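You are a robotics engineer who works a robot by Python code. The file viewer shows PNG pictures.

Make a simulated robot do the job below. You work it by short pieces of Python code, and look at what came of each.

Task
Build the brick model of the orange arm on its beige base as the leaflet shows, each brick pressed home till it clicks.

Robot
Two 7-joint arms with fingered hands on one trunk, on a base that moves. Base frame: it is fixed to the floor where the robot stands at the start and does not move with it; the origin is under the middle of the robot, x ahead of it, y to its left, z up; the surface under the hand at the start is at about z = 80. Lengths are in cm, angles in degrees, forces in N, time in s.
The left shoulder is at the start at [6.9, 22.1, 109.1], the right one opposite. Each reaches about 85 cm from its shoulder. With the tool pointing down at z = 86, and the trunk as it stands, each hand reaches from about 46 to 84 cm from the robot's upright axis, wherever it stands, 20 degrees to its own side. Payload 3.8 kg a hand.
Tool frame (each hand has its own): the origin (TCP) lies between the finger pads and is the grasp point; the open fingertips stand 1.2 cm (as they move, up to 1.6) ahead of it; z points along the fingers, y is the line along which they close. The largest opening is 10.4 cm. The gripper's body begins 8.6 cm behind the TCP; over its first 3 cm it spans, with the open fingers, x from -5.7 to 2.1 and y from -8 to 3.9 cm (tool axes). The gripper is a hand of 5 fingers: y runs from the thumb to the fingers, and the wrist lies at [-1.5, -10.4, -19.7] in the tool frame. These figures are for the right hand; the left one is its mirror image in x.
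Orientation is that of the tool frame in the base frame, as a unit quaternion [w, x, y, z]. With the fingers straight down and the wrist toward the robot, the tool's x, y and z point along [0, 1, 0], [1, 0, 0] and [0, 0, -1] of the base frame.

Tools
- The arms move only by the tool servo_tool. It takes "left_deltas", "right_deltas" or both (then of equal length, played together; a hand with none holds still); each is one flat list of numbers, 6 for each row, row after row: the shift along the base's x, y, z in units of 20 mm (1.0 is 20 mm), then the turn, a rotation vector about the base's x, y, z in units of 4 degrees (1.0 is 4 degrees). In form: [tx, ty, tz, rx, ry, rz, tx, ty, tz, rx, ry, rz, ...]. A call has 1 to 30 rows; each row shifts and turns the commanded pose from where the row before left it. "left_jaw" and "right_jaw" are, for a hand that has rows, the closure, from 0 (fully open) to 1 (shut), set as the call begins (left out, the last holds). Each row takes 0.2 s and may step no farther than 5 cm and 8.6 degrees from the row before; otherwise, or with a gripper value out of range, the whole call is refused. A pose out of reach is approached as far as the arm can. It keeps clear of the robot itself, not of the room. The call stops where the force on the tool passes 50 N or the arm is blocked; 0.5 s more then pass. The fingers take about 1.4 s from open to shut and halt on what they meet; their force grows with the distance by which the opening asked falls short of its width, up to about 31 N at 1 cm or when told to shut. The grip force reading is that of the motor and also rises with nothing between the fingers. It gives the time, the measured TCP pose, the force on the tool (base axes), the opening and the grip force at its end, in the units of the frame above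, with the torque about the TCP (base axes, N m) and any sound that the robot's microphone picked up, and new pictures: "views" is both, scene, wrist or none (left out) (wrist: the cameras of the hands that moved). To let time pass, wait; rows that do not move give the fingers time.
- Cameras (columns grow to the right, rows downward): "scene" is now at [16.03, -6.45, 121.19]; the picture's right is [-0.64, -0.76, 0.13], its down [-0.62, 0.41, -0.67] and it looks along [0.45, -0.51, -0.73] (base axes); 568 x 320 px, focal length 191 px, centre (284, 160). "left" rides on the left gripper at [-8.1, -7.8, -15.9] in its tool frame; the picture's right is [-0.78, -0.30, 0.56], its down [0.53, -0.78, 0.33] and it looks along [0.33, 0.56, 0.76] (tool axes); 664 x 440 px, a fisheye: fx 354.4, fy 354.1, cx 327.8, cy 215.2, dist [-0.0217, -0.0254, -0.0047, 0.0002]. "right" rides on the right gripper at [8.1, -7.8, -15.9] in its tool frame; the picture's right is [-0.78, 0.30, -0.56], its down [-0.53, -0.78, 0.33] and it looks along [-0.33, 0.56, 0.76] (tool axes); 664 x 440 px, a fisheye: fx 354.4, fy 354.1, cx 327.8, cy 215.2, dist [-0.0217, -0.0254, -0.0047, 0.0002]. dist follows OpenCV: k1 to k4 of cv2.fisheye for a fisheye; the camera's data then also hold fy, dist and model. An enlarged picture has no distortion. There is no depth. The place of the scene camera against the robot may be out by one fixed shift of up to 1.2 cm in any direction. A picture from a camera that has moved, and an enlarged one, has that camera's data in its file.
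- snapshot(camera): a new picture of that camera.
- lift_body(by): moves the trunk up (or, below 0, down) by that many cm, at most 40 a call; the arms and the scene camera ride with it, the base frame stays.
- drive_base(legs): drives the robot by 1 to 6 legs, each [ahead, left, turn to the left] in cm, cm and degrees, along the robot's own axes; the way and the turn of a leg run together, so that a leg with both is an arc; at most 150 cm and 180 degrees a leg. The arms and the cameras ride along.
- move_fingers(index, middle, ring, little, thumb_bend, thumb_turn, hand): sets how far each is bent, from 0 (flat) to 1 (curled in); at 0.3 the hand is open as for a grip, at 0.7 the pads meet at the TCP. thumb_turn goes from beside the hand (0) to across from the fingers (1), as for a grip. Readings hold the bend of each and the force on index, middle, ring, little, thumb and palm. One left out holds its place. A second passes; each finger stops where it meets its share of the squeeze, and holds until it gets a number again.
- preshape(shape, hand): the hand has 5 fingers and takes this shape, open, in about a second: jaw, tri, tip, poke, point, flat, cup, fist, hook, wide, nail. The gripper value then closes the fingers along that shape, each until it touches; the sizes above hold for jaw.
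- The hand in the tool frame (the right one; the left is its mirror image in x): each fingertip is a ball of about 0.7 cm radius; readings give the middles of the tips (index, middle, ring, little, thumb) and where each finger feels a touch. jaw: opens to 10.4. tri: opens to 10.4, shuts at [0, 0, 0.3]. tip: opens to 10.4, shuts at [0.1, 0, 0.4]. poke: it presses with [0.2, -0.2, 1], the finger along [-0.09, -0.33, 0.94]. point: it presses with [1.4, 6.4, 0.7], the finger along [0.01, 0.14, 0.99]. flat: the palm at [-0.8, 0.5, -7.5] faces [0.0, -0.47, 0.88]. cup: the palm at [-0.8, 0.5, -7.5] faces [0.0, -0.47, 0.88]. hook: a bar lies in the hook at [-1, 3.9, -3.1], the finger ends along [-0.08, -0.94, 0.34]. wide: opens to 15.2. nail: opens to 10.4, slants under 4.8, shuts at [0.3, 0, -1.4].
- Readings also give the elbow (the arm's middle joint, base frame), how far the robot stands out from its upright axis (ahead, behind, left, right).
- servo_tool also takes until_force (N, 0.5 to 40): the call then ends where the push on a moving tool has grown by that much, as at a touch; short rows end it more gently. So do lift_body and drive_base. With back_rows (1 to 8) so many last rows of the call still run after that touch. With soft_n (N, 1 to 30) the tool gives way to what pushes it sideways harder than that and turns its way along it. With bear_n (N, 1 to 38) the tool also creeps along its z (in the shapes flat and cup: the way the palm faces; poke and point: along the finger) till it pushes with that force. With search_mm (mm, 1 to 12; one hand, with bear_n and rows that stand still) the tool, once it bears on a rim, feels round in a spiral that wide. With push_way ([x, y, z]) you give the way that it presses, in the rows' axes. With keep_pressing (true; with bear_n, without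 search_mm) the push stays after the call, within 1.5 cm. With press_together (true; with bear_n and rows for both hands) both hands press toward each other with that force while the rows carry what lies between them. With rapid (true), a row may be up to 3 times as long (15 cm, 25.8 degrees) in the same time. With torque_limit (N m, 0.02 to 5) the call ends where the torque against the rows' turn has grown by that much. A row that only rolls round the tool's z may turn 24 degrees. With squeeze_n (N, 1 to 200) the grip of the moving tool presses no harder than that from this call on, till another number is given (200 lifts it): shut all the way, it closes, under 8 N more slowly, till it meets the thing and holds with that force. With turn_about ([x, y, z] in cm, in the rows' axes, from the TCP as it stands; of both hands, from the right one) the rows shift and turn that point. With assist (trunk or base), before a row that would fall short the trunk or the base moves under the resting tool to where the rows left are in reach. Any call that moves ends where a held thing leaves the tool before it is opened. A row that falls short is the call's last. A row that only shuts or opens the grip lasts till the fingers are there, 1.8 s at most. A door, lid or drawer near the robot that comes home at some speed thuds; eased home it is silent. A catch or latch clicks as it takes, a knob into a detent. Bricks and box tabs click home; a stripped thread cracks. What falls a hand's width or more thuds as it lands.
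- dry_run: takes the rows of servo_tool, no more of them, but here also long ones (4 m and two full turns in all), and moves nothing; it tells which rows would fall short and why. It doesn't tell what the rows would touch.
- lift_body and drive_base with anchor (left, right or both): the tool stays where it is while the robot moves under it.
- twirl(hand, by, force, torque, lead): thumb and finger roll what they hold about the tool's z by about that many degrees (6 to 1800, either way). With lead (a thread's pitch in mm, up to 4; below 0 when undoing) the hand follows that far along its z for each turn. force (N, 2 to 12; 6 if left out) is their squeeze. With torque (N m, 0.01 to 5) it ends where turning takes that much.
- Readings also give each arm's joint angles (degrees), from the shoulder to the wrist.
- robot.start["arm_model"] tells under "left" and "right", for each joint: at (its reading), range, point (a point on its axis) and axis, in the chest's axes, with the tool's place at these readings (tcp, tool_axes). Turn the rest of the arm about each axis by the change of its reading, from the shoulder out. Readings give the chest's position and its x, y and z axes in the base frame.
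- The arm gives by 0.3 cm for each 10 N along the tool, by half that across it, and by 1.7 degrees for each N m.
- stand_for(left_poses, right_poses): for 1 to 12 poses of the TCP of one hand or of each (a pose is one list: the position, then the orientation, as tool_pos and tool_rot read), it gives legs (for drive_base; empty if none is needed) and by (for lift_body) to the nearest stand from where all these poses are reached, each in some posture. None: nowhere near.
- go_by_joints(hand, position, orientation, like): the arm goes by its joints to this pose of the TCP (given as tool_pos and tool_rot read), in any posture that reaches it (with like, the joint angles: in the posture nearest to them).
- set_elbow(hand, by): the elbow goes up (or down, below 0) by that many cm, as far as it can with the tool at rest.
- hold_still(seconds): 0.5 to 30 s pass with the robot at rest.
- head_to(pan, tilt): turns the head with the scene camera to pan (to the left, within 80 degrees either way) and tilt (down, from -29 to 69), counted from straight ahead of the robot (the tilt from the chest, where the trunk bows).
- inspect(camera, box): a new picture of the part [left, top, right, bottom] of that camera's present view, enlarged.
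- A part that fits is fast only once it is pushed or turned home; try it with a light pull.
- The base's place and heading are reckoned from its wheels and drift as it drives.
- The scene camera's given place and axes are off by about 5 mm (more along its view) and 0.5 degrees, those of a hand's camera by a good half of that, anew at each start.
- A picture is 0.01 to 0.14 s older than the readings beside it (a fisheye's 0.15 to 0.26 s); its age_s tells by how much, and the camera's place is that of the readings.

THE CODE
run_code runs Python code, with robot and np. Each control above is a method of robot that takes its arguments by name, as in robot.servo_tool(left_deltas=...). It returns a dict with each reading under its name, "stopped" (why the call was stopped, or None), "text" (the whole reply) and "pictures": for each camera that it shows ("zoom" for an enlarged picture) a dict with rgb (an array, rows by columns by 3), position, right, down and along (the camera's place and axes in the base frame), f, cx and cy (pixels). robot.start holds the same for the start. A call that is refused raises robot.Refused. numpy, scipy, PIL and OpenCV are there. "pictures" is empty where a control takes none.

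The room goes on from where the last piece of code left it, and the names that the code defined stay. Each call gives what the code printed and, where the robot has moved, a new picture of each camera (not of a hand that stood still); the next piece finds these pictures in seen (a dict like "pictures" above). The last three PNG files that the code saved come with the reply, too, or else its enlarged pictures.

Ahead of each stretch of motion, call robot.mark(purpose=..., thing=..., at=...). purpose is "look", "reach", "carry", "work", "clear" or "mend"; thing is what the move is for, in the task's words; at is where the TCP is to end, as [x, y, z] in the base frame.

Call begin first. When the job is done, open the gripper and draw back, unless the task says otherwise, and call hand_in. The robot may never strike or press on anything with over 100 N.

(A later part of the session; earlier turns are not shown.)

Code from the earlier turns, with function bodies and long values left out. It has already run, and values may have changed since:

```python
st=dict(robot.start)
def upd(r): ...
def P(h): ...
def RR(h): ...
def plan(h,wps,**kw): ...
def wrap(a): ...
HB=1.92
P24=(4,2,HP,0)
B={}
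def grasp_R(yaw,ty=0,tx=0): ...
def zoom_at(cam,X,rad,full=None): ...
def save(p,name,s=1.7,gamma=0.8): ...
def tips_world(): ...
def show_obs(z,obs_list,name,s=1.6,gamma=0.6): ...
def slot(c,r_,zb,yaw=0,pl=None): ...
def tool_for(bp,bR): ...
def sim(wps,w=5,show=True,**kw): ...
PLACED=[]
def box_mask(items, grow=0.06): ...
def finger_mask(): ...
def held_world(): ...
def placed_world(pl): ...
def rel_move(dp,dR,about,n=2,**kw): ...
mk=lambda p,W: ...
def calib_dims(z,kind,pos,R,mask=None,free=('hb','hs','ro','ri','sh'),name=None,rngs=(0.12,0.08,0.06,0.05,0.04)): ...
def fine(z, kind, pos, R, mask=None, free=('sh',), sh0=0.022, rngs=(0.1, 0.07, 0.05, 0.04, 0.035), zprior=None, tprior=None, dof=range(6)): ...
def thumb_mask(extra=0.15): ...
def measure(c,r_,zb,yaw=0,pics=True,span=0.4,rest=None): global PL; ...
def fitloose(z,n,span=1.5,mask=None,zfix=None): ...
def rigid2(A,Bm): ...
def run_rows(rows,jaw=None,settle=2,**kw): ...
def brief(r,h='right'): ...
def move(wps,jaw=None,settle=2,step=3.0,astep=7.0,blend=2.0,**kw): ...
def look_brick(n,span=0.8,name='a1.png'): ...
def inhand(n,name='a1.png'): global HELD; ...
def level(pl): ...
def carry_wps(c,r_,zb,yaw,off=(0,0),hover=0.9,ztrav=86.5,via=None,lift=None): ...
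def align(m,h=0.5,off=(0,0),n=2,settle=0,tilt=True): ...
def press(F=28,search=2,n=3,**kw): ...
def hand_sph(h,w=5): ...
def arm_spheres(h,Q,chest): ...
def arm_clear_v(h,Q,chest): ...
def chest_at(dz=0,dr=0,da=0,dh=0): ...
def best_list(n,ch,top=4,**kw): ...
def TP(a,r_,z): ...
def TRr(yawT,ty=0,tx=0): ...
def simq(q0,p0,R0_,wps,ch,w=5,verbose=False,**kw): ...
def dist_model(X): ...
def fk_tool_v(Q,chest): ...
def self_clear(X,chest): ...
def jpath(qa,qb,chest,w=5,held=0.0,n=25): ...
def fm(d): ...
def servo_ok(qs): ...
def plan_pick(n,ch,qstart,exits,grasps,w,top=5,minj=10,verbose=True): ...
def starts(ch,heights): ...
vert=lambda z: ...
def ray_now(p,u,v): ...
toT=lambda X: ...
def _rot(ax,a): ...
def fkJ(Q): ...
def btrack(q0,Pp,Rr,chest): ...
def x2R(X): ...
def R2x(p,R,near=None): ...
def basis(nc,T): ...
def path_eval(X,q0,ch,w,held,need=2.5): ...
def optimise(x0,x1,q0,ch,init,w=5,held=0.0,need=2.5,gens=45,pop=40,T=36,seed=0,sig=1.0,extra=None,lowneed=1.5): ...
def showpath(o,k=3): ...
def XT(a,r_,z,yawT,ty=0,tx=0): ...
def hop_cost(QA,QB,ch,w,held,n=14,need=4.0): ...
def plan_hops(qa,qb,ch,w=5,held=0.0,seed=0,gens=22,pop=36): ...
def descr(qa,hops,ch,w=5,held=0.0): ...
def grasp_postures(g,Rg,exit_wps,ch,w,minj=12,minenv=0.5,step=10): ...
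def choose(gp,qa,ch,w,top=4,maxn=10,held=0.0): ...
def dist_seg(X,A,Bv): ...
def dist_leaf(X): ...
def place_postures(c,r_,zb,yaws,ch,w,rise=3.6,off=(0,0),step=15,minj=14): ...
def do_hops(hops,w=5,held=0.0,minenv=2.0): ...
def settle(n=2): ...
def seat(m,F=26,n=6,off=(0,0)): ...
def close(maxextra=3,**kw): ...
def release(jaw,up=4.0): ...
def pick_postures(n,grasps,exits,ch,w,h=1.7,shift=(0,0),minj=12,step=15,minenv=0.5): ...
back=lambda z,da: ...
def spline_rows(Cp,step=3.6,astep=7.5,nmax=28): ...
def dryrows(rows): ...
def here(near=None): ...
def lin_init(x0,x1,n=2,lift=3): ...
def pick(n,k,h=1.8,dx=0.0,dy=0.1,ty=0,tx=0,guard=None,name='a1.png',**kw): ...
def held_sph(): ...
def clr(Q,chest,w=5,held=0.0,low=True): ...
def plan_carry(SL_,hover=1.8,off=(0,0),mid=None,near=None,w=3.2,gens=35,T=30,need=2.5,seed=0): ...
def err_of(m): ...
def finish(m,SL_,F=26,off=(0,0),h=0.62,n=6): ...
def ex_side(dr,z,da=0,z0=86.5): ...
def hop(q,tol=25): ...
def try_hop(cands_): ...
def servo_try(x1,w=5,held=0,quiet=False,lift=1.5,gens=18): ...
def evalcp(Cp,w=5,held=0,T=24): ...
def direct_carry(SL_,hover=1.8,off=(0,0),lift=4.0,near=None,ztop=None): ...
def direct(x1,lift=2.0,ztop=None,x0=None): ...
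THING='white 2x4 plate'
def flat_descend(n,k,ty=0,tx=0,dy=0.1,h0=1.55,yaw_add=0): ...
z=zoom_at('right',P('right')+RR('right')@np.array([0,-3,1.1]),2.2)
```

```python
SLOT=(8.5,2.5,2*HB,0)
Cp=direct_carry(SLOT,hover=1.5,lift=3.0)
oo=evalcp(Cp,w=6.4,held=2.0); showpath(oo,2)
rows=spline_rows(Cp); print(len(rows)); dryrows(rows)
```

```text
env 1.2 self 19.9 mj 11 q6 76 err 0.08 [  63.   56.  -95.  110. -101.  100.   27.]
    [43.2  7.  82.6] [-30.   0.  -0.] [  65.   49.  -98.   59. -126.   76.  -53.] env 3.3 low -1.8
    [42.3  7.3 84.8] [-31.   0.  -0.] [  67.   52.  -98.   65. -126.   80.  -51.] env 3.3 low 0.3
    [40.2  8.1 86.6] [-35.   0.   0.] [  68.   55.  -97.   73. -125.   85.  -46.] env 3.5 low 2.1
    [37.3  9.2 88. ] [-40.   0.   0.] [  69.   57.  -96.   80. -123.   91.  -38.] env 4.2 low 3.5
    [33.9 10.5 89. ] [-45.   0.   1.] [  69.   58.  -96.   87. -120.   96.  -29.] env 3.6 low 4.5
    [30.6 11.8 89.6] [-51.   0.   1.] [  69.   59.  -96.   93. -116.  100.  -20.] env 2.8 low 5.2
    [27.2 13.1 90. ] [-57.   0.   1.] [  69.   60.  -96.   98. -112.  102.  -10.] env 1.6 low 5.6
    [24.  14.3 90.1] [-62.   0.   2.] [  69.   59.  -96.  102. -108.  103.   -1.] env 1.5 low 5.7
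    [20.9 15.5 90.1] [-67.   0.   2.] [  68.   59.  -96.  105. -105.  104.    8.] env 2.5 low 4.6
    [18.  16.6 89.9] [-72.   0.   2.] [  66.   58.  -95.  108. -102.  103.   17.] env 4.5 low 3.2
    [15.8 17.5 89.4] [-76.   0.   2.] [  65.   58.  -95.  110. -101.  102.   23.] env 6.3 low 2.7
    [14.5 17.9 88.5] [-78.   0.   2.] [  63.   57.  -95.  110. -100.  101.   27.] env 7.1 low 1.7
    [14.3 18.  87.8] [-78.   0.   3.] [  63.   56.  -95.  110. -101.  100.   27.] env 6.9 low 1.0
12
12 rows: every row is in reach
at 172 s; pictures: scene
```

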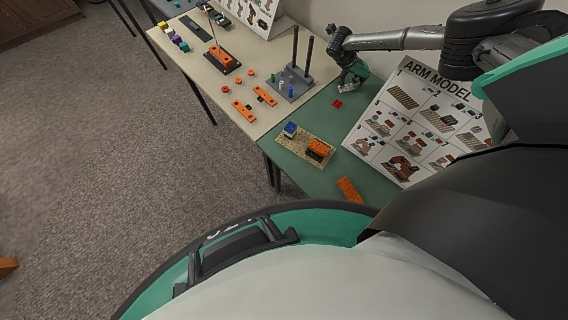

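```python
lft=TP(0,-1,0)-TP(0,0,0)
Cp2=Cp.copy(); Cp2[2,:3]+=lft*3.2; Cp2[3,:3]+=lft*4.0
oo=evalcp(Cp2,w=6.4,held=2.0); showpath(oo,2)
assert np.min(oo['env'])>2.5
rows=spline_rows(Cp2,step=3.0); print(len(rows)); dryrows(rows)
_=run_rows(rows)
m=measure(*SLOT)
```

```text
env 3.1 self 19.9 mj 11 q6 76 err 0.07 [  63.   56.  -96.  110. -101.  100.   27.]
    [43.2  7.  82.6] [-30.   0.  -0.] [  65.   49.  -98.   59. -126.   76.  -53.] env 3.3 low -1.8
    [42.3  7.  84.8] [-31.   0.  -0.] [  67.   51.  -98.   64. -126.   80.  -51.] env 3.2 low 0.3
    [40.2  7.1 86.6] [-35.   0.   0.] [  68.   53.  -97.   70. -125.   85.  -46.] env 3.1 low 2.1
    [37.3  7.4 88. ] [-40.   0.   0.] [  69.   53.  -96.   76. -123.   91.  -39.] env 3.3 low 3.5
    [33.9  7.9 89. ] [-45.   0.   1.] [  70.   54.  -95.   81. -119.   97.  -31.] env 4.1 low 4.5
    [30.6  8.6 89.6] [-51.   0.   1.] [  70.   54.  -95.   85. -116.  100.  -22.] env 5.3 low 5.2
    [27.2  9.7 90. ] [-57.   0.   1.] [  70.   54.  -96.   90. -111.  103.  -12.] env 5.0 low 5.6
    [24.  11.1 90.1] [-62.   0.   2.] [  70.   54.  -96.   95. -107.  104.   -3.] env 4.2 low 5.7
    [20.9 12.9 90.1] [-67.   0.   2.] [  69.   55.  -96.  100. -104.  104.    7.] env 4.3 low 5.1
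    [18.  14.9 89.9] [-72.   0.   2.] [  67.   56.  -95.  105. -102.  104.   16.] env 5.0 low 3.3
    [15.8 16.7 89.4] [-76.   0.   2.] [  65.   56.  -95.  109. -100.  102.   23.] env 6.4 low 2.7
    [14.5 17.9 88.5] [-78.   0.   2.] [  64.   56.  -95.  110. -100.  101.   27.] env 7.1 low 1.7
    [14.3 18.  87.8] [-78.   0.   3.] [  63.   56.  -96.  110. -101.  100.   27.] env 6.9 low 1.0
14
14 rows: every row is in reach
pos [38.8, -19.25, 87.7] ypr [-98.48   2.33   0.4 ] F [-0.9, 1.2, 0.8] T [-0.02, 0.03, -0.01] w 3.86 ff [10.7, 11.2, 0.1, 0.1, 26.6, 0.0] q [56.6, 57.0, -88.2, 110.8, -103.2, 103.1, 26.6] t 174.9
   stopped: None {'right_mean force': [0.32, 0.11, -0.17], 'right_touch': [[1.06, 2.71, 1.09], [-0.72, 2.61, 1.22], None, None, [-0.11, -2.97, 1.09]]}
held {'n': 328, 'N': 380, 'mad': 0.0057, 'sh': 0.024} in hand [-0.33 -0.68  1.71] shift [-0.14 -0.18 -0.17] [ 0.09 -0.34  0.4 ] | plate [ 39.18 -13.49  79.99] [-98.71  -0.14  -0.19] {'n': 1526, 'N': 1695, 'mad': 0.0064, 'sh': 0.021} 0.38
ERROR plate axes [0.21 0.16 1.54] ypr [-0.03 -0.38  0.54]
at 175 s; pictures: scene, right, a1.png
```

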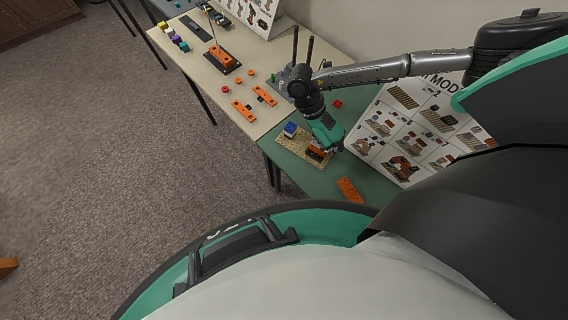

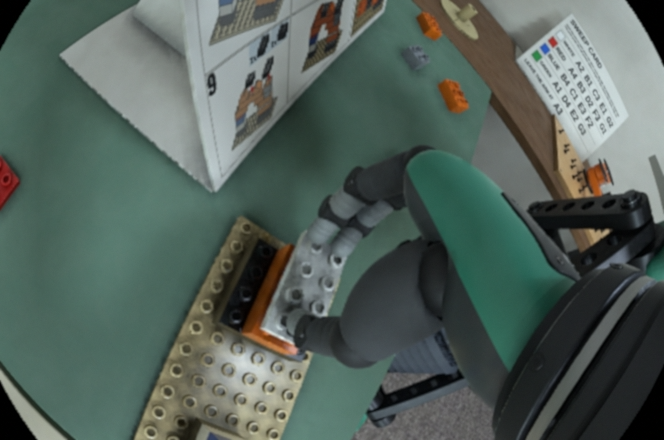

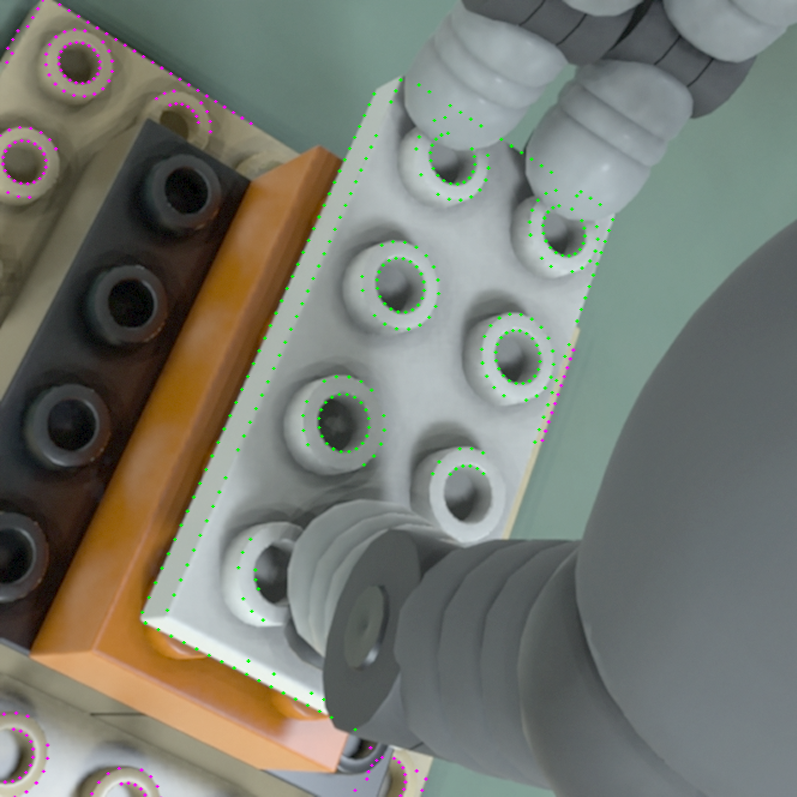

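```python
m,clicked=finish(m,SLOT)
print(clicked)
```

```text
pos [38.72, -18.99, 86.86] ypr [-98.37   2.77   0.14] F [-0.5, -0.1, -0.2] T [0.01, -0.02, 0.0] w 3.86 ff [10.7, 11.4, 0.0, 0.0, 26.5, 0.0] q [55.9, 56.3, -88.5, 109.5, -103.9, 101.9, 26.0] t 175.8
   stopped: None {'right_mean force': [0.08, 0.24, -0.12], 'right_touch': [[1.08, 2.75, 1.09], [-0.78, 2.55, 1.17], None, None, [-0.12, -2.97, 1.13]]}
held {'n': 346, 'N': 404, 'mad': 0.0054, 'sh': 0.025} in hand [-0.16 -0.52  1.9 ] shift [0.17 0.16 0.19] [-0.2   0.31 -0.19] | plate [ 39.32 -13.62  79.87] [-98.72  -0.11  -0.09] {'n': 1571, 'N': 1721, 'mad': 0.0064, 'sh': 0.02} 0.4
ERROR plate axes [-0.01  0.05  0.62] ypr [-0.1   0.34 -0.02]
pos [38.82, -18.89, 86.63] ypr [-98.49   2.51  -0.19] F [0.3, -0.4, 2.2] T [0.08, 0.0, -0.01] w 3.84 ff [10.4, 13.2, 0.1, 0.0, 26.9, 0.1] q [55.8, 56.1, -88.5, 108.9, -103.6, 101.8, 25.5] t 176.3
   stopped: None {'right_touch': [[1.08, 2.75, 1.13], [-0.81, 2.7, 1.22], None, None, [-0.12, -3.01, 1.1]]}
pos [38.79, -18.9, 86.33] ypr [-98.49   2.74  -0.2 ] F [0.5, -1.6, 22.9] T [0.13, -0.02, 0.0] w 3.97 ff [8.9, 22.2, 0.0, 0.0, 31.2, 0.1] q [55.4, 55.8, -88.6, 108.2, -104.1, 101.3, 25.1] t 177.6
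   stopped: None {'right_mean force': [0.28, -1.66, 18.34], 'right_touch': [[1.25, 2.66, 1.11], [-0.96, 2.65, 1.08], None, None, [-0.12, -3.19, 1.18]]}
held {'n': 335, 'N': 389, 'mad': 0.005, 'sh': 0.026} in hand [-0.32 -0.55  1.84] shift [-0.17 -0.03 -0.06] [ 0.06 -0.26 -1.22] | plate [ 39.28 -13.48  79.94] [-98.66  -0.09  -0.22] {'n': 1570, 'N': 1691, 'mad': 0.0063, 'sh': 0.023} 0.41
ERROR plate axes [ 0.   -0.02  0.09] ypr [-0.2   0.02 -1.45]
False
at 178 s; pictures: scene, right, a1.png
```

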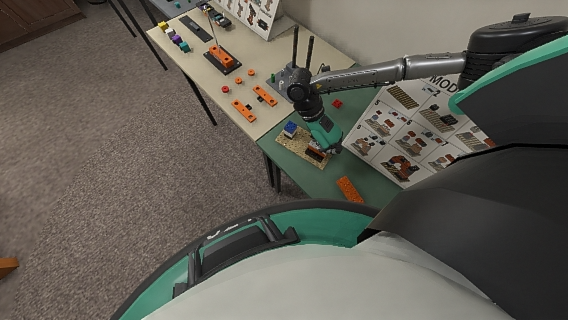

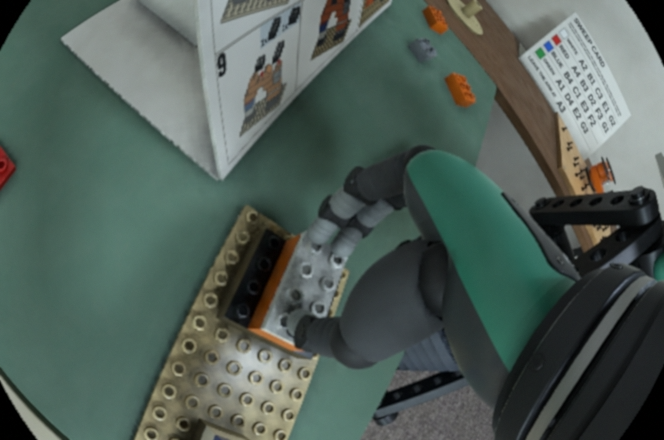

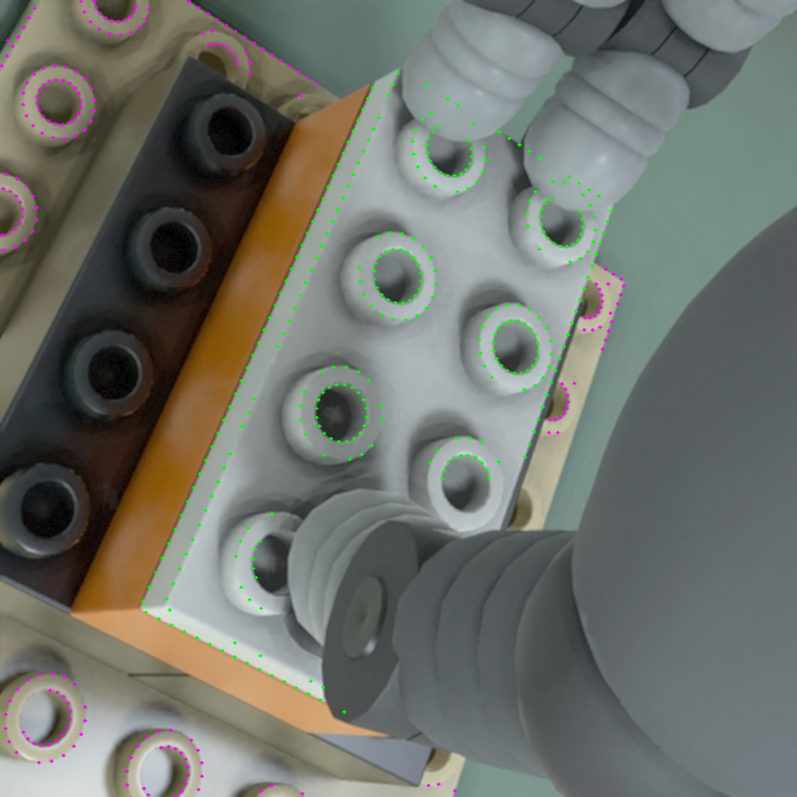

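```python
st.pop('heard',None)
r=press(F=32,search=0,n=5)
print(r.get('heard') if isinstance(r,dict) else r)
m=measure(*SLOT)
```

```text
pos [38.67, -18.94, 86.25] ypr [-98.49   2.77   0.14] F [-0.5, -3.4, 32.1] T [0.12, -0.13, -0.04] w 4.02 ff [12.9, 16.0, 0.0, 0.0, 36.2, 0.0] q [55.3, 55.7, -88.6, 108.1, -104.4, 101.2, 25.2] t 178.8
   stopped: None {'right_mean force': [0.0, -2.68, 28.83], 'right_touch': [[1.09, 2.7, 1.17], [-0.89, 2.55, 1.08], None, None, [-0.14, -2.95, 1.02]], 'heard': 'click'}
click
held {'n': 347, 'N': 403, 'mad': 0.0051, 'sh': 0.028} in hand [-0.09 -0.6   1.74] shift [ 0.23 -0.05 -0.1 ] [0.02 0.51 0.63] | plate [ 39.41 -13.51  80.05] [-98.66  -0.08  -0.06] {'n': 1590, 'N': 1722, 'mad': 0.0063, 'sh': 0.021} 0.38
ERROR plate axes [-0.   -0.01  0.01] ypr [-0.2   0.56 -0.64]
at 179 s; pictures: scene, a1.png
```

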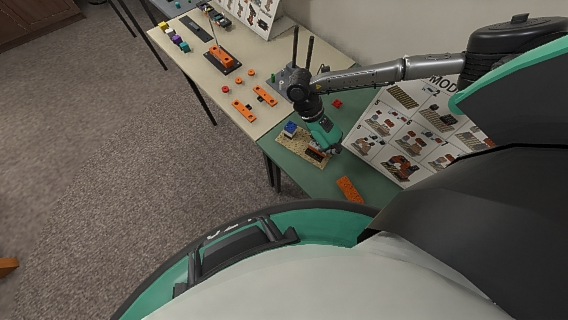

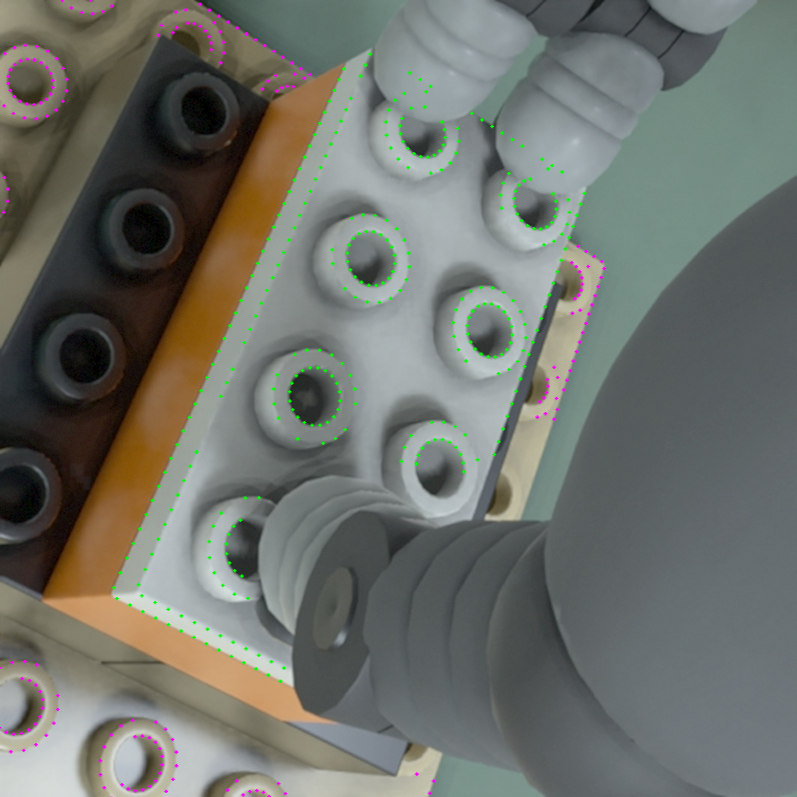

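```python
PLACED.append((P24,8.5,2.5,2*HB,0))
_=release(0.26,up=4.0)
THING='red 2x2 plate'
b=B['red']
robot.mark(purpose='reach',thing=THING,at=[float(b['pos'][0]),float(b['pos'][1]),80.6])
r=upd(robot.preshape(shape='nail',hand='right')); brief(st); print(st['right_fingertips'],st['right_bend'])
for k in (0,3):
    yw=b['yaw']+90*k; yw=here()[3]+wrap(yw-here()[3])
    x1=np.array([b['pos'][0],b['pos'][1],84.0,yw,0,0])
    Cp=direct(x1,lift=0.0); Cp[1,:3]+=lft*3.0; Cp[2,:3]+=lft*3.0
    oo=evalcp(Cp,w=5); showpath(oo,3)
```

```text
pos [38.77, -18.93, 90.11] ypr [-98.5    2.73  -0.43] F [-0.1, -0.2, -0.2] T [-0.03, 0.03, 0.01] w 7.94 ff [0.1, 0.0, 0.0, 0.1, 0.0, 0.0] q [58.0, 58.4, -86.1, 113.5, -100.5, 105.6, 27.0] t 180.2
   stopped: None {}
pos [38.68, -18.85, 90.09] ypr [-98.5    2.62  -0.31] F [0.2, -0.2, 0.2] T [0.01, 0.0, 0.0] w 9.78 ff [0.0, 0.1, 0.1, 0.0, 0.0, 0.0] q [58.0, 58.3, -86.1, 113.3, -100.5, 105.7, 26.9] t 181.1
   stopped: None {'stopped in leg 1': "the robot was blocked (the scanner: something stands in the base's way); the commanded pose is now the measured one", 'right_mean force': [0.0, -2.68, 28.83], 'right_touch': [[1.09, 2.7, 1.17], [-0.89, 2.55, 1.08], None, None, [-0.14, -2.95, 1.02]], 'stopped in row 8 (right hand)': "the force on the tool changed by as much as was asked; the commanded pose now lies on the row's line, as far along as the tool got", 'the right tool went since the first touch': [-0.03, 0.13, -0.12], 'stopped in row 9 (right hand)': "the force on the tool changed by as much as was asked; the commanded pose now lies on the row's line, as far along as the tool got", 'heard': 'click'}
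[[-0.03, 5.81, 0.08], [-0.97, -0.43, -4.32], [-2.52, -0.69, -5.58], [-3.5, -0.76, -6.16], [-0.08, -5.94, 0.17]] [0.3, 0.9, 0.95, 0.96, 0.35, 0.98]
env 4.2 self 19.8 mj 9 q6 69 err 0.09 [  69.   65. -108.   97. -145.   69.  -58.]
    [14.  17.8 90.1] [-78.  -0.   3.] [  58.   58.  -86.  112. -101.  105.   27.] env 8.5 low 3.2
    [17.8 14.5 90.1] [-63.  -0.   2.] [  64.   55.  -92.  107. -107.  106.    9.] env 5.9 low 4.1
    [21.  12.3 90. ] [-50.  -0.   2.] [  67.   55.  -95.  104. -114.  105.   -6.] env 5.0 low 5.8
    [24.  10.9 89.7] [-38.  -0.   1.] [  69.   57.  -97.  103. -121.  102.  -20.] env 5.2 low 6.0
    [26.9 10.1 89.1] [-26.  -0.   1.] [  70.   60. -100.  103. -128.   96.  -32.] env 4.6 low 5.4
    [29.8  9.6 88.1] [-14.  -0.   1.] [  71.   63. -103.  103. -135.   88.  -43.] env 4.4 low 4.5
    [32.2  9.3 86.8] [-4. -0.  0.] [  71.   65. -105.  101. -140.   80.  -51.] env 5.1 low 3.2
    [34.   9.1 85.2] [ 3. -0.  0.] [  70.   66. -107.   99. -144.   72.  -57.] env 5.9 low 1.6
    [34.5  9.  84. ] [6. 0. 0.] [  69.   65. -108.   97. -145.   69.  -58.] env 5.7 low 0.4
env 3.2 self 19.8 mj 9 q6 99 err 0.05 [  63.   40.  -89.   49. -104.   99.  -14.]
    [14.  17.8 90.1] [-78.  -0.   3.] [  58.   58.  -86.  112. -101.  105.   27.] env 8.5 low 3.2
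    [17.8 14.5 90.1] [-80.  -0.   2.] [  61.   55.  -87.  102. -100.  106.   20.] env 6.2 low 3.6
    [21.  12.3 90. ] [-81.  -0.   2.] [  63.   54.  -87.   94. -100.  106.   14.] env 5.4 low 6.0
    [24.  10.9 89.7] [-81.  -0.   1.] [  64.   52.  -87.   86. -101.  106.    8.] env 5.2 low 6.0
    [26.9 10.1 89.1] [-82.  -0.   1.] [  65.   51.  -87.   79. -102.  106.    3.] env 4.7 low 5.4
    [29.8  9.6 88.1] [-83.  -0.   1.] [  65.   49.  -88.   71. -103.  104.   -2.] env 5.2 low 4.5
    [32.2  9.3 86.8] [-84.  -0.   0.] [  65.   46.  -88.   63. -103.  103.   -7.] env 5.2 low 3.2
    [34.   9.1 85.2] [-84.  -0.   0.] [  64.   43.  -89.   54. -104.  101.  -12.] env 3.8 low 1.6
    [34.5  9.  84. ] [-84.   0.   0.] [  63.   40.  -89.   49. -104.   99.  -14.] env 3.2 low 0.4
at 181 s; pictures: scene, right
```

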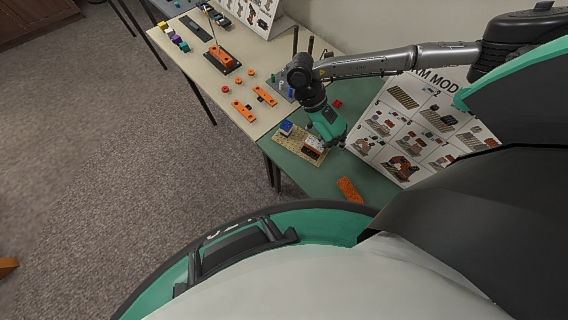

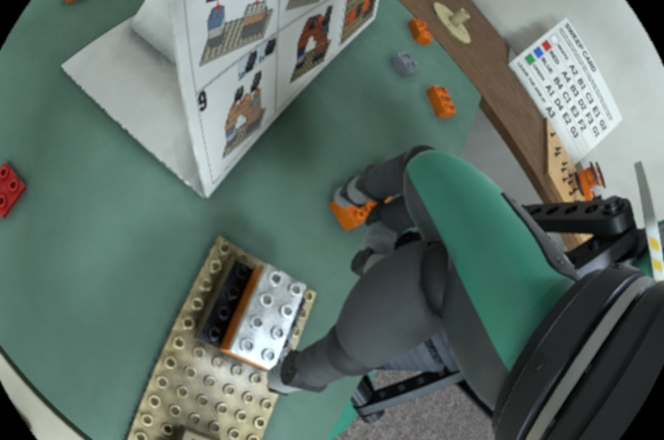

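```python
yw=b['yaw']; yw=here()[3]+wrap(yw-here()[3])
x1=np.array([b['pos'][0],b['pos'][1],83.5,yw,0,0])
Cp=direct(x1,lift=0.0); Cp[1,:3]+=lft*3.0; Cp[2,:3]+=lft*3.0
rows=spline_rows(Cp); dryrows(rows)
_=run_rows(rows,jaw=0.58,squeeze_n=5)
_=look_brick('red')
print(st['right_fingertips'],st['right_bend'],st['right_gripper_width'])
z=zoom_at('right',P('right')+RR('right')@np.array([0,0,0.5]),5.0); save(z,'a2.png',s=1.3)
```

```text
14 rows: every row is in reach
pos [61.02, -17.74, 83.47] ypr [-14.54  -0.23   0.11] F [0.1, 0.8, -0.8] T [-0.03, 0.0, 0.01] w 4.35 ff [0.0, 0.0, 0.1, 0.0, 0.0, 0.0] q [64.3, 65.7, -102.3, 95.7, -146.7, 69.2, -59.1] t 187.0
   stopped: None {'right_mean force': [0.28, 0.03, 0.11]}
red [ 60.92 -17.81  80.07] moved [-0.06 -0.15  0.15] yaw -14.67 was -14.47 {'n': 262, 'N': 262, 'mad': 0.0045, 'sh': 0.023, 's': 0.66}
[[0.13, 2.83, -1.48], [-0.9, -0.28, -4.64], [-2.48, -0.72, -5.47], [-3.5, -0.76, -6.16], [0.09, -3.06, -1.51]] [0.62, 0.93, 0.95, 0.96, 0.4, 1.0] 4.35
at 187 s; pictures: scene, right, a1.png, a2.png
```

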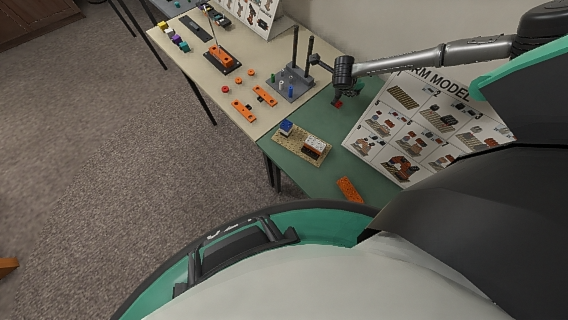

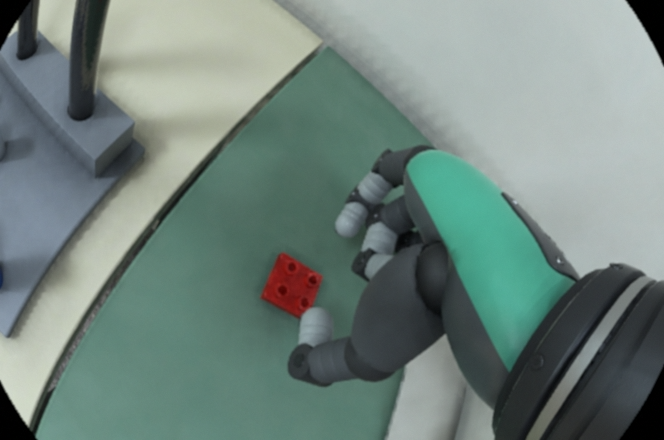

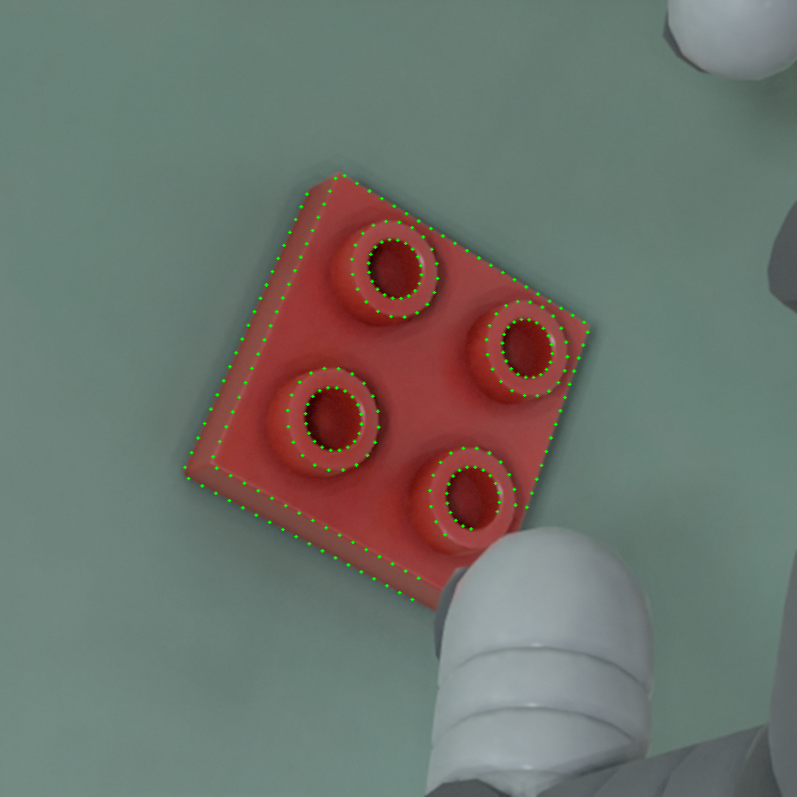

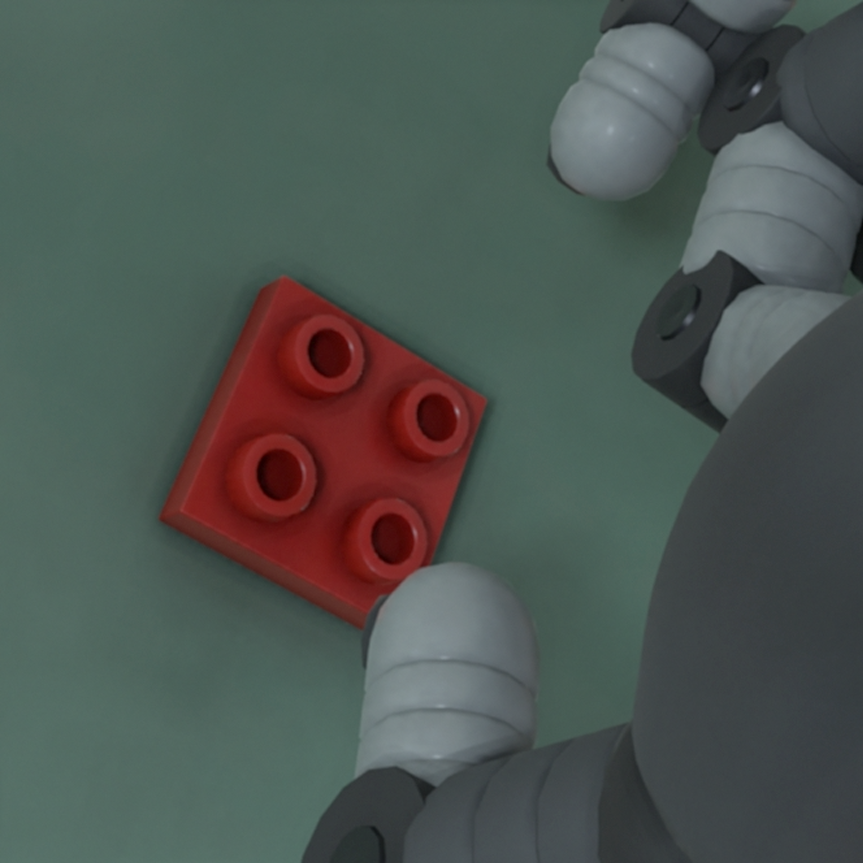

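```python
b=B['red']; Rg=grasp_R(b['yaw'])
g=np.array([b['pos'][0],b['pos'][1],79.9])-Rg@np.array([0.15,-0.12,0])
x0=here(); x1=R2x(g,Rg,x0[3]); x2=x1.copy(); x2[2]=79.1
oo=evalcp(np.array([x0,(x0+x1)/2,x1,x2]),w=4.3); showpath(oo,6)
assert np.min(oo['env'])>1.5
rows=np.array(plan('right',[(g+[0,0,1.5],Rg),(g,Rg)],step=1.6,blend=0.5)).reshape(-1,6)
r=run_rows(rows,settle=0)
r=run_rows(np.tile([0,0,-0.1,0,0,0],(6,1)),settle=0,until_force=3)
print(st['right_fingertips'])
z=zoom_at('right',P('right')+RR('right')@np.array([0,0,-1]),4.0); save(z,'a2.png',s=1.3)
```

```text
env 4.9 self 27.2 mj 15 q6 65 err 0.00 [  61.   61. -104.   88. -149.   65.  -55.]
    [34.6  9.  83.5] [ 5.  0. -0.] [  64.   65. -102.   96. -147.   69.  -58.] env 5.6 low -0.1
    [34.6  9.1 82.1] [ 5.  0. -0.] [  63.   64. -103.   94. -147.   68.  -57.] env 5.5 low -1.5
    [34.7  9.2 80.8] [ 5.  0. -0.] [  62.   63. -104.   91. -148.   66.  -57.] env 5.4 low -2.8
    [34.7  9.3 79.8] [ 5.  0. -0.] [  61.   61. -104.   90. -148.   65.  -56.] env 5.1 low -3.9
    [34.7  9.3 79.1] [5. 0. 0.] [  61.   61. -104.   88. -149.   65.  -55.] env 4.9 low -4.5
pos [61.05, -17.89, 79.91] ypr [-14.54   0.14  -0.18] F [-0.7, 0.2, 0.0] T [-0.03, 0.0, 0.01] w 4.35 ff [0.0, 0.0, 0.1, 0.1, 0.1, 0.0] q [60.9, 61.8, -103.0, 89.5, -147.9, 65.5, -57.1] t 188.0
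   stopped: None {}
pos [60.95, -18.08, 79.32] ypr [-14.7    0.07  -0.09] F [0.1, -1.1, 1.8] T [0.03, -0.08, 0.0] w 4.36 ff [1.6, 0.0, 0.1, 0.0, 0.1, 0.1] q [60.3, 61.3, -103.1, 88.7, -148.3, 65.1, -56.5] t 189.5
   stopped: stopped in row 5 (right hand): the force on the tool changed by as much as was asked; the commanded pose now lies on the row's line, as far along as the tool got {'right_touch': [[0.62, 2.63, -0.59], None, None, None, None], 'stopped in row 5 (right hand)': "the force on the tool changed by as much as was asked; the commanded pose now lies on the row's line, as far along as the tool got"}
[[0.13, 2.83, -1.48], [-0.9, -0.28, -4.64], [-2.48, -0.72, -5.47], [-3.5, -0.76, -6.16], [0.09, -3.06, -1.51]]
at 190 s; pictures: scene, right, a2.png
```

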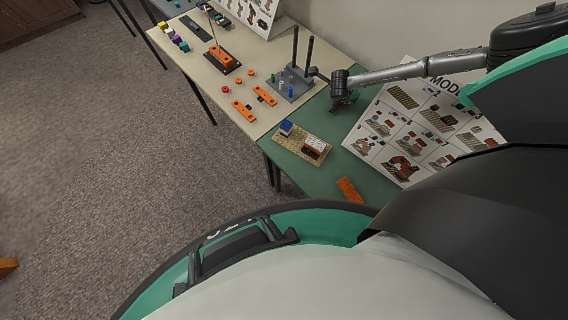

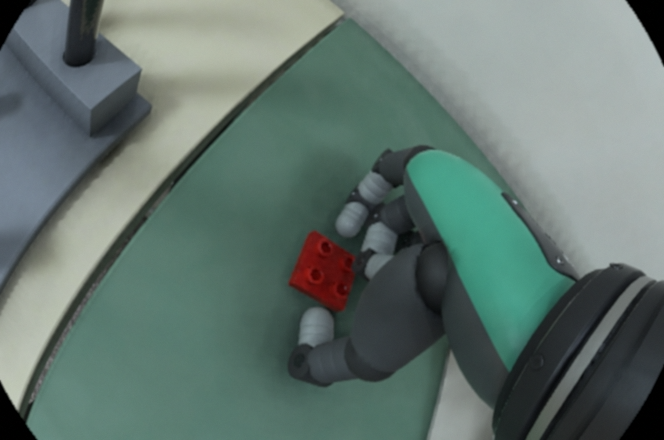

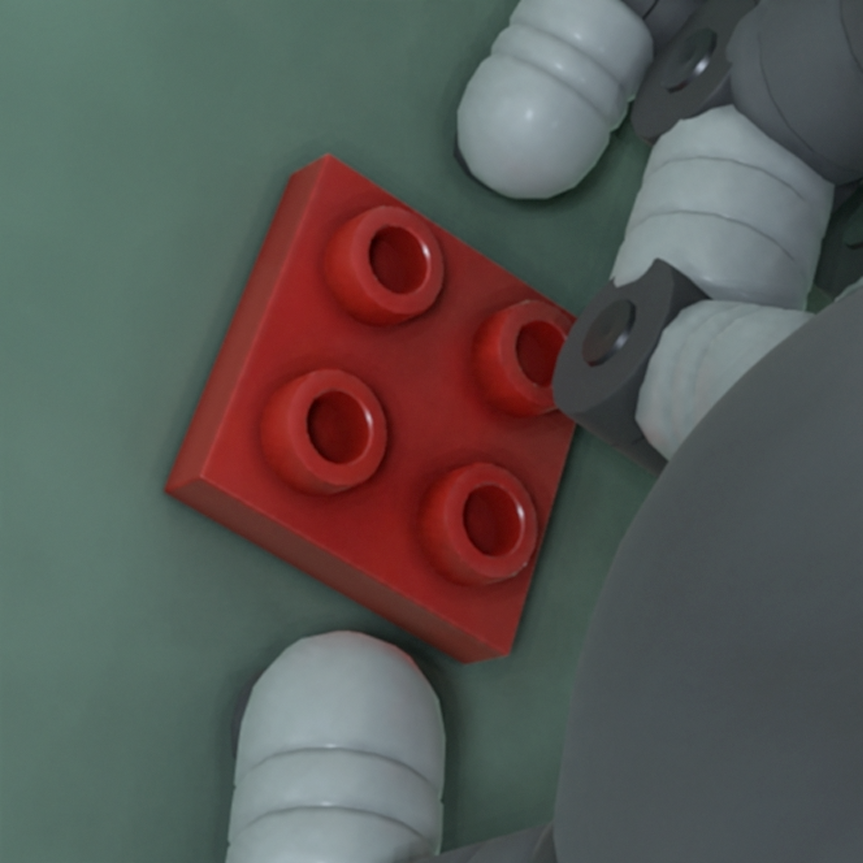

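```python
d=RR('right').T@(B['red']['pos']-P('right')); print('plate in tool',d)
sh=RR('right')@np.array([np.clip(d[0]-0.18,-0.3,0.3),0,0])
rows=np.array([[sh[0]/2,sh[1]/2,0,0,0,0]]+[[0]*6]*5)
r=run_rows(rows,jaw=1.0,settle=0,squeeze_n=5,bear_n=3)
print(st['right_fingertips'])
_=inhand('red')
```

```text
plate in tool [ 0.26 -0.09 -0.75]
pos [60.97, -18.01, 79.24] ypr [-14.54   0.07  -0.09] F [-1.1, -0.2, 3.1] T [-0.01, 0.01, -0.02] w 2.64 ff [6.3, 0.0, 0.1, 0.1, 6.7, 0.0] q [60.3, 61.0, -103.0, 88.6, -148.2, 65.1, -56.6] t 192.2
   stopped: None {'right_mean force': [-0.95, -0.87, 3.22], 'right_touch': [[0.13, 1.5, -1.04], None, None, None, [-0.07, -1.61, -0.97]]}
[[0.22, 2.01, -1.39], [-0.88, -0.23, -5.68], [-2.52, -0.67, -6.39], [-3.6, -0.66, -6.91], [0.18, -2.29, -1.5]]
in hand [ 0.24 -0.2  -0.66] world [ 60.84 -17.72  79.9 ] [-12.72  -0.18   0.03] {'n': 204, 'N': 212, 'mad': 0.0035, 'sh': 0.036} tips [[0.22, 2.01, -1.39], [-0.88, -0.23, -5.68], [-2.52, -0.67, -6.39], [-3.6, -0.66, -6.91], [0.18, -2.29, -1.5]]
at 192 s; pictures: scene, right, a1.png
```

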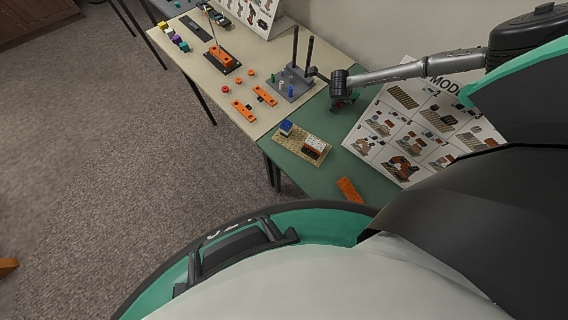

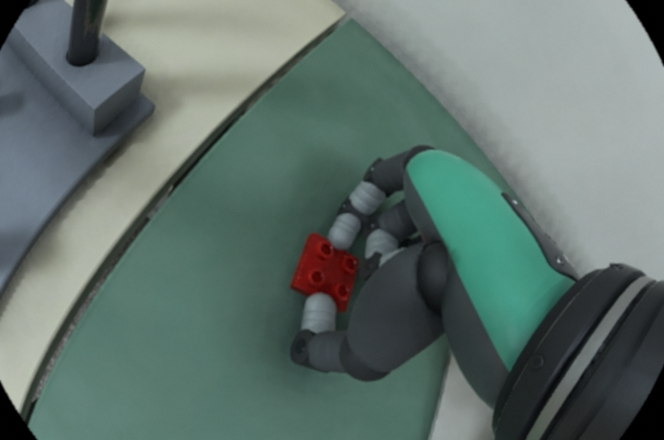

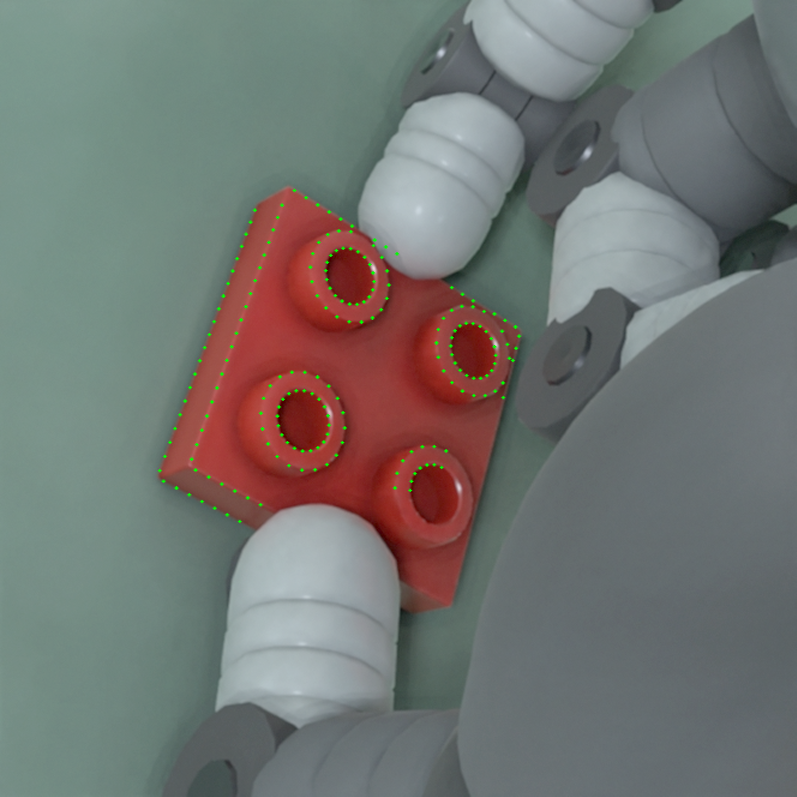

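```python
robot.mark(purpose='carry',thing=THING,at=[float(v) for v in slot(1.5,2.5,3*HB-0.7,0)[0]])
r=run_rows(np.tile([0,0,0.4,0,0,0],(3,1)),settle=2)
_=inhand('red')
for yw in (0,90):
    Cp=direct_carry((1.5,2.5,3*HB,yw),hover=1.5,lift=2.0)
    oo=evalcp(Cp,w=3.2,held=1.0); showpath(oo,3)
```

```text
pos [60.99, -17.91, 81.6] ypr [-14.54   0.16  -0.02] F [0.4, -1.1, 0.2] T [0.02, 0.03, 0.0] w 2.65 ff [4.6, 0.0, 0.1, 0.0, 4.5, 0.0] q [62.1, 63.9, -102.2, 92.7, -147.3, 67.4, -58.3] t 193.3
   stopped: None {'right_mean force': [-0.43, -0.23, 0.21], 'right_touch': [[0.11, 1.58, -0.99], None, None, None, [0.05, -1.68, -0.93]]}
in hand [-0.73 -0.72  1.68] world [ 60.1  -18.43  79.93] [-12.84  -0.24   0.58] {'n': 90, 'N': 163, 'mad': 0.0081, 'sh': 0.021} tips [[0.22, 2.01, -1.39], [-0.88, -0.23, -5.68], [-2.52, -0.67, -6.39], [-3.6, -0.66, -6.91], [0.21, -2.29, -1.5]]
env 5.4 self 24.1 mj 7 q6 67 err 0.09 [ 69.  37. -94.  85. -93. 106.  22.]
    [34.6  9.2 81.6] [ 5. -0.  0.] [  62.   64. -102.   93. -148.   67.  -58.] env 5.5 low -2.5
    [33.3  9.1 84.6] [ 0. -0.  0.] [  64.   65. -101.   98. -144.   75.  -55.] env 5.8 low 0.5
    [30.1  8.7 88.1] [-12.  -0.   0.] [  66.   62.  -97.  101. -137.   89.  -46.] env 5.5 low 4.0
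    [26.2  8.3 90.6] [-27.  -0.   0.] [  68.   57.  -95.  101. -128.  101.  -32.] env 6.8 low 6.5
    [22.4  7.9 91.7] [-42.  -0.   0.] [  72.   50.  -96.   98. -116.  107.  -17.] env 9.2 low 6.6
    [18.7  7.6 91.9] [-56.  -0.   0.] [  74.   45.  -97.   94. -105.  108.   -1.] env 11.4 low 4.0
    [15.3  7.2 91.7] [-69.  -1.   0.] [ 73.  41. -96.  90. -97. 108.  12.] env 12.4 low 3.1
    [13.   7.  90.8] [-78.  -1.   0.] [ 71.  38. -94.  87. -93. 107.  20.] env 12.2 low 2.3
    [12.4  6.9 89.6] [-80.  -1.   0.] [ 69.  37. -94.  85. -93. 106.  22.] env 12.0 low 1.0
env 5.5 self 18.9 mj 15 q6 67 err 0.04 [  68.   46. -101.  114. -142.  100.  -43.]
    [34.6  9.2 81.6] [ 5. -0.  0.] [  62.   64. -102.   93. -148.   67.  -58.] env 5.5 low -2.5
    [33.3  9.  84.6] [ 6. -0.  0.] [  64.   66. -101.   99. -147.   72.  -59.] env 5.9 low 0.5
    [30.1  8.4 88.1] [ 6. -0.  0.] [  67.   67. -100.  107. -145.   79.  -58.] env 6.0 low 4.0
    [26.1  7.8 90.6] [ 7. -0.  0.] [  69.   66.  -99.  113. -144.   86.  -56.] env 7.4 low 6.5
    [22.2  7.1 91.7] [ 8. -0.  0.] [  69.   62.  -99.  116. -143.   92.  -53.] env 9.2 low 7.1
    [18.5  6.5 91.9] [ 8. -0.  0.] [  70.   57.  -99.  117. -142.   96.  -50.] env 11.2 low 4.4
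    [15.1  5.9 91.7] [ 9. -1.  0.] [  69.   52.  -99.  117. -141.   99.  -46.] env 10.9 low 3.1
    [12.7  5.6 90.8] [10. -1.  0.] [  69.   47. -100.  116. -141.  100.  -44.] env 10.8 low 2.3
    [12.2  5.5 89.6] [10. -1.  0.] [  68.   46. -101.  114. -142.  100.  -43.] env 10.6 low 1.0
at 193 s; pictures: scene, right, a1.png
```

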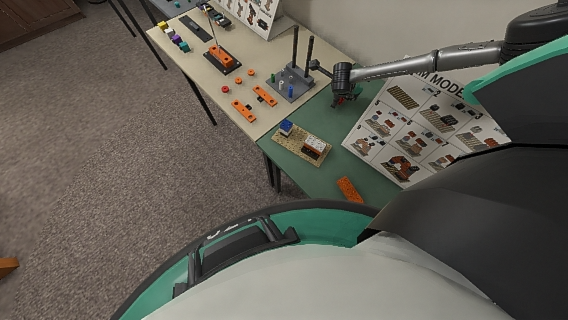

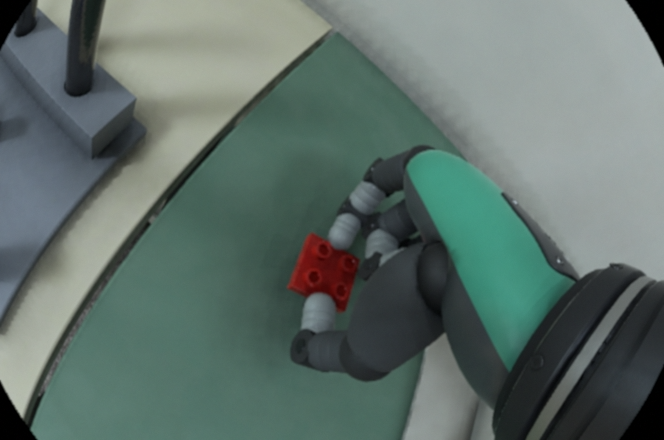

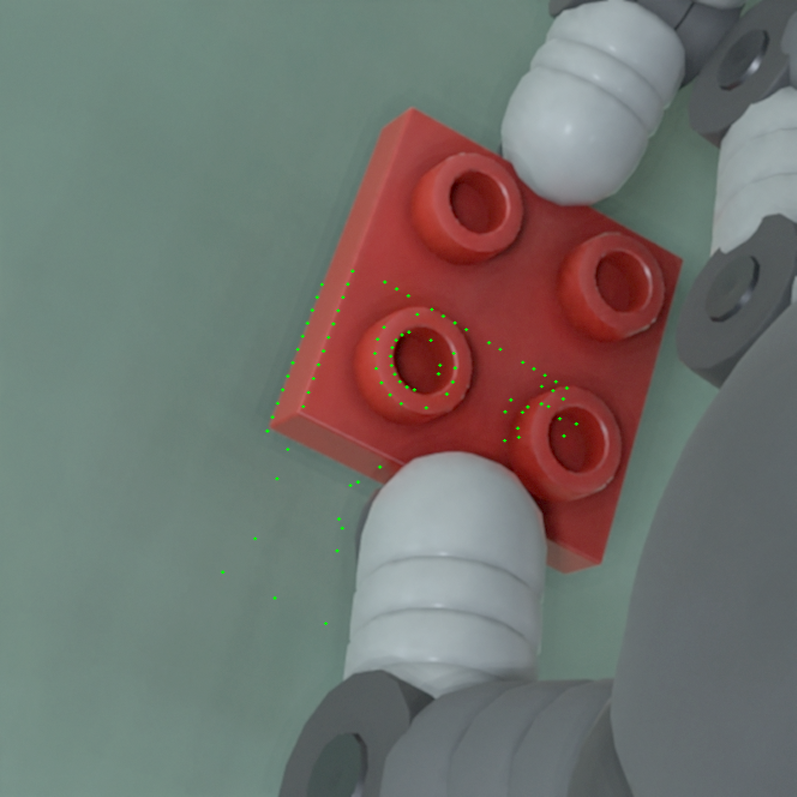

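```python
B['red']['pos']=P('right')+RR('right')@np.array([0.24,-0.2,-0.66]); B['red']['yaw']=-12.7
_=inhand('red')
```

```text
in hand [ 0.16 -0.11 -0.57] world [ 60.93 -17.73  82.17] [-13.1   -0.77  -4.9 ] {'n': 207, 'N': 218, 'mad': 0.0034, 'sh': 0.037} tips [[0.22, 2.01, -1.39], [-0.88, -0.23, -5.68], [-2.52, -0.67, -6.39], [-3.6, -0.66, -6.91], [0.21, -2.29, -1.5]]
at 193 s; pictures: a1.png
```

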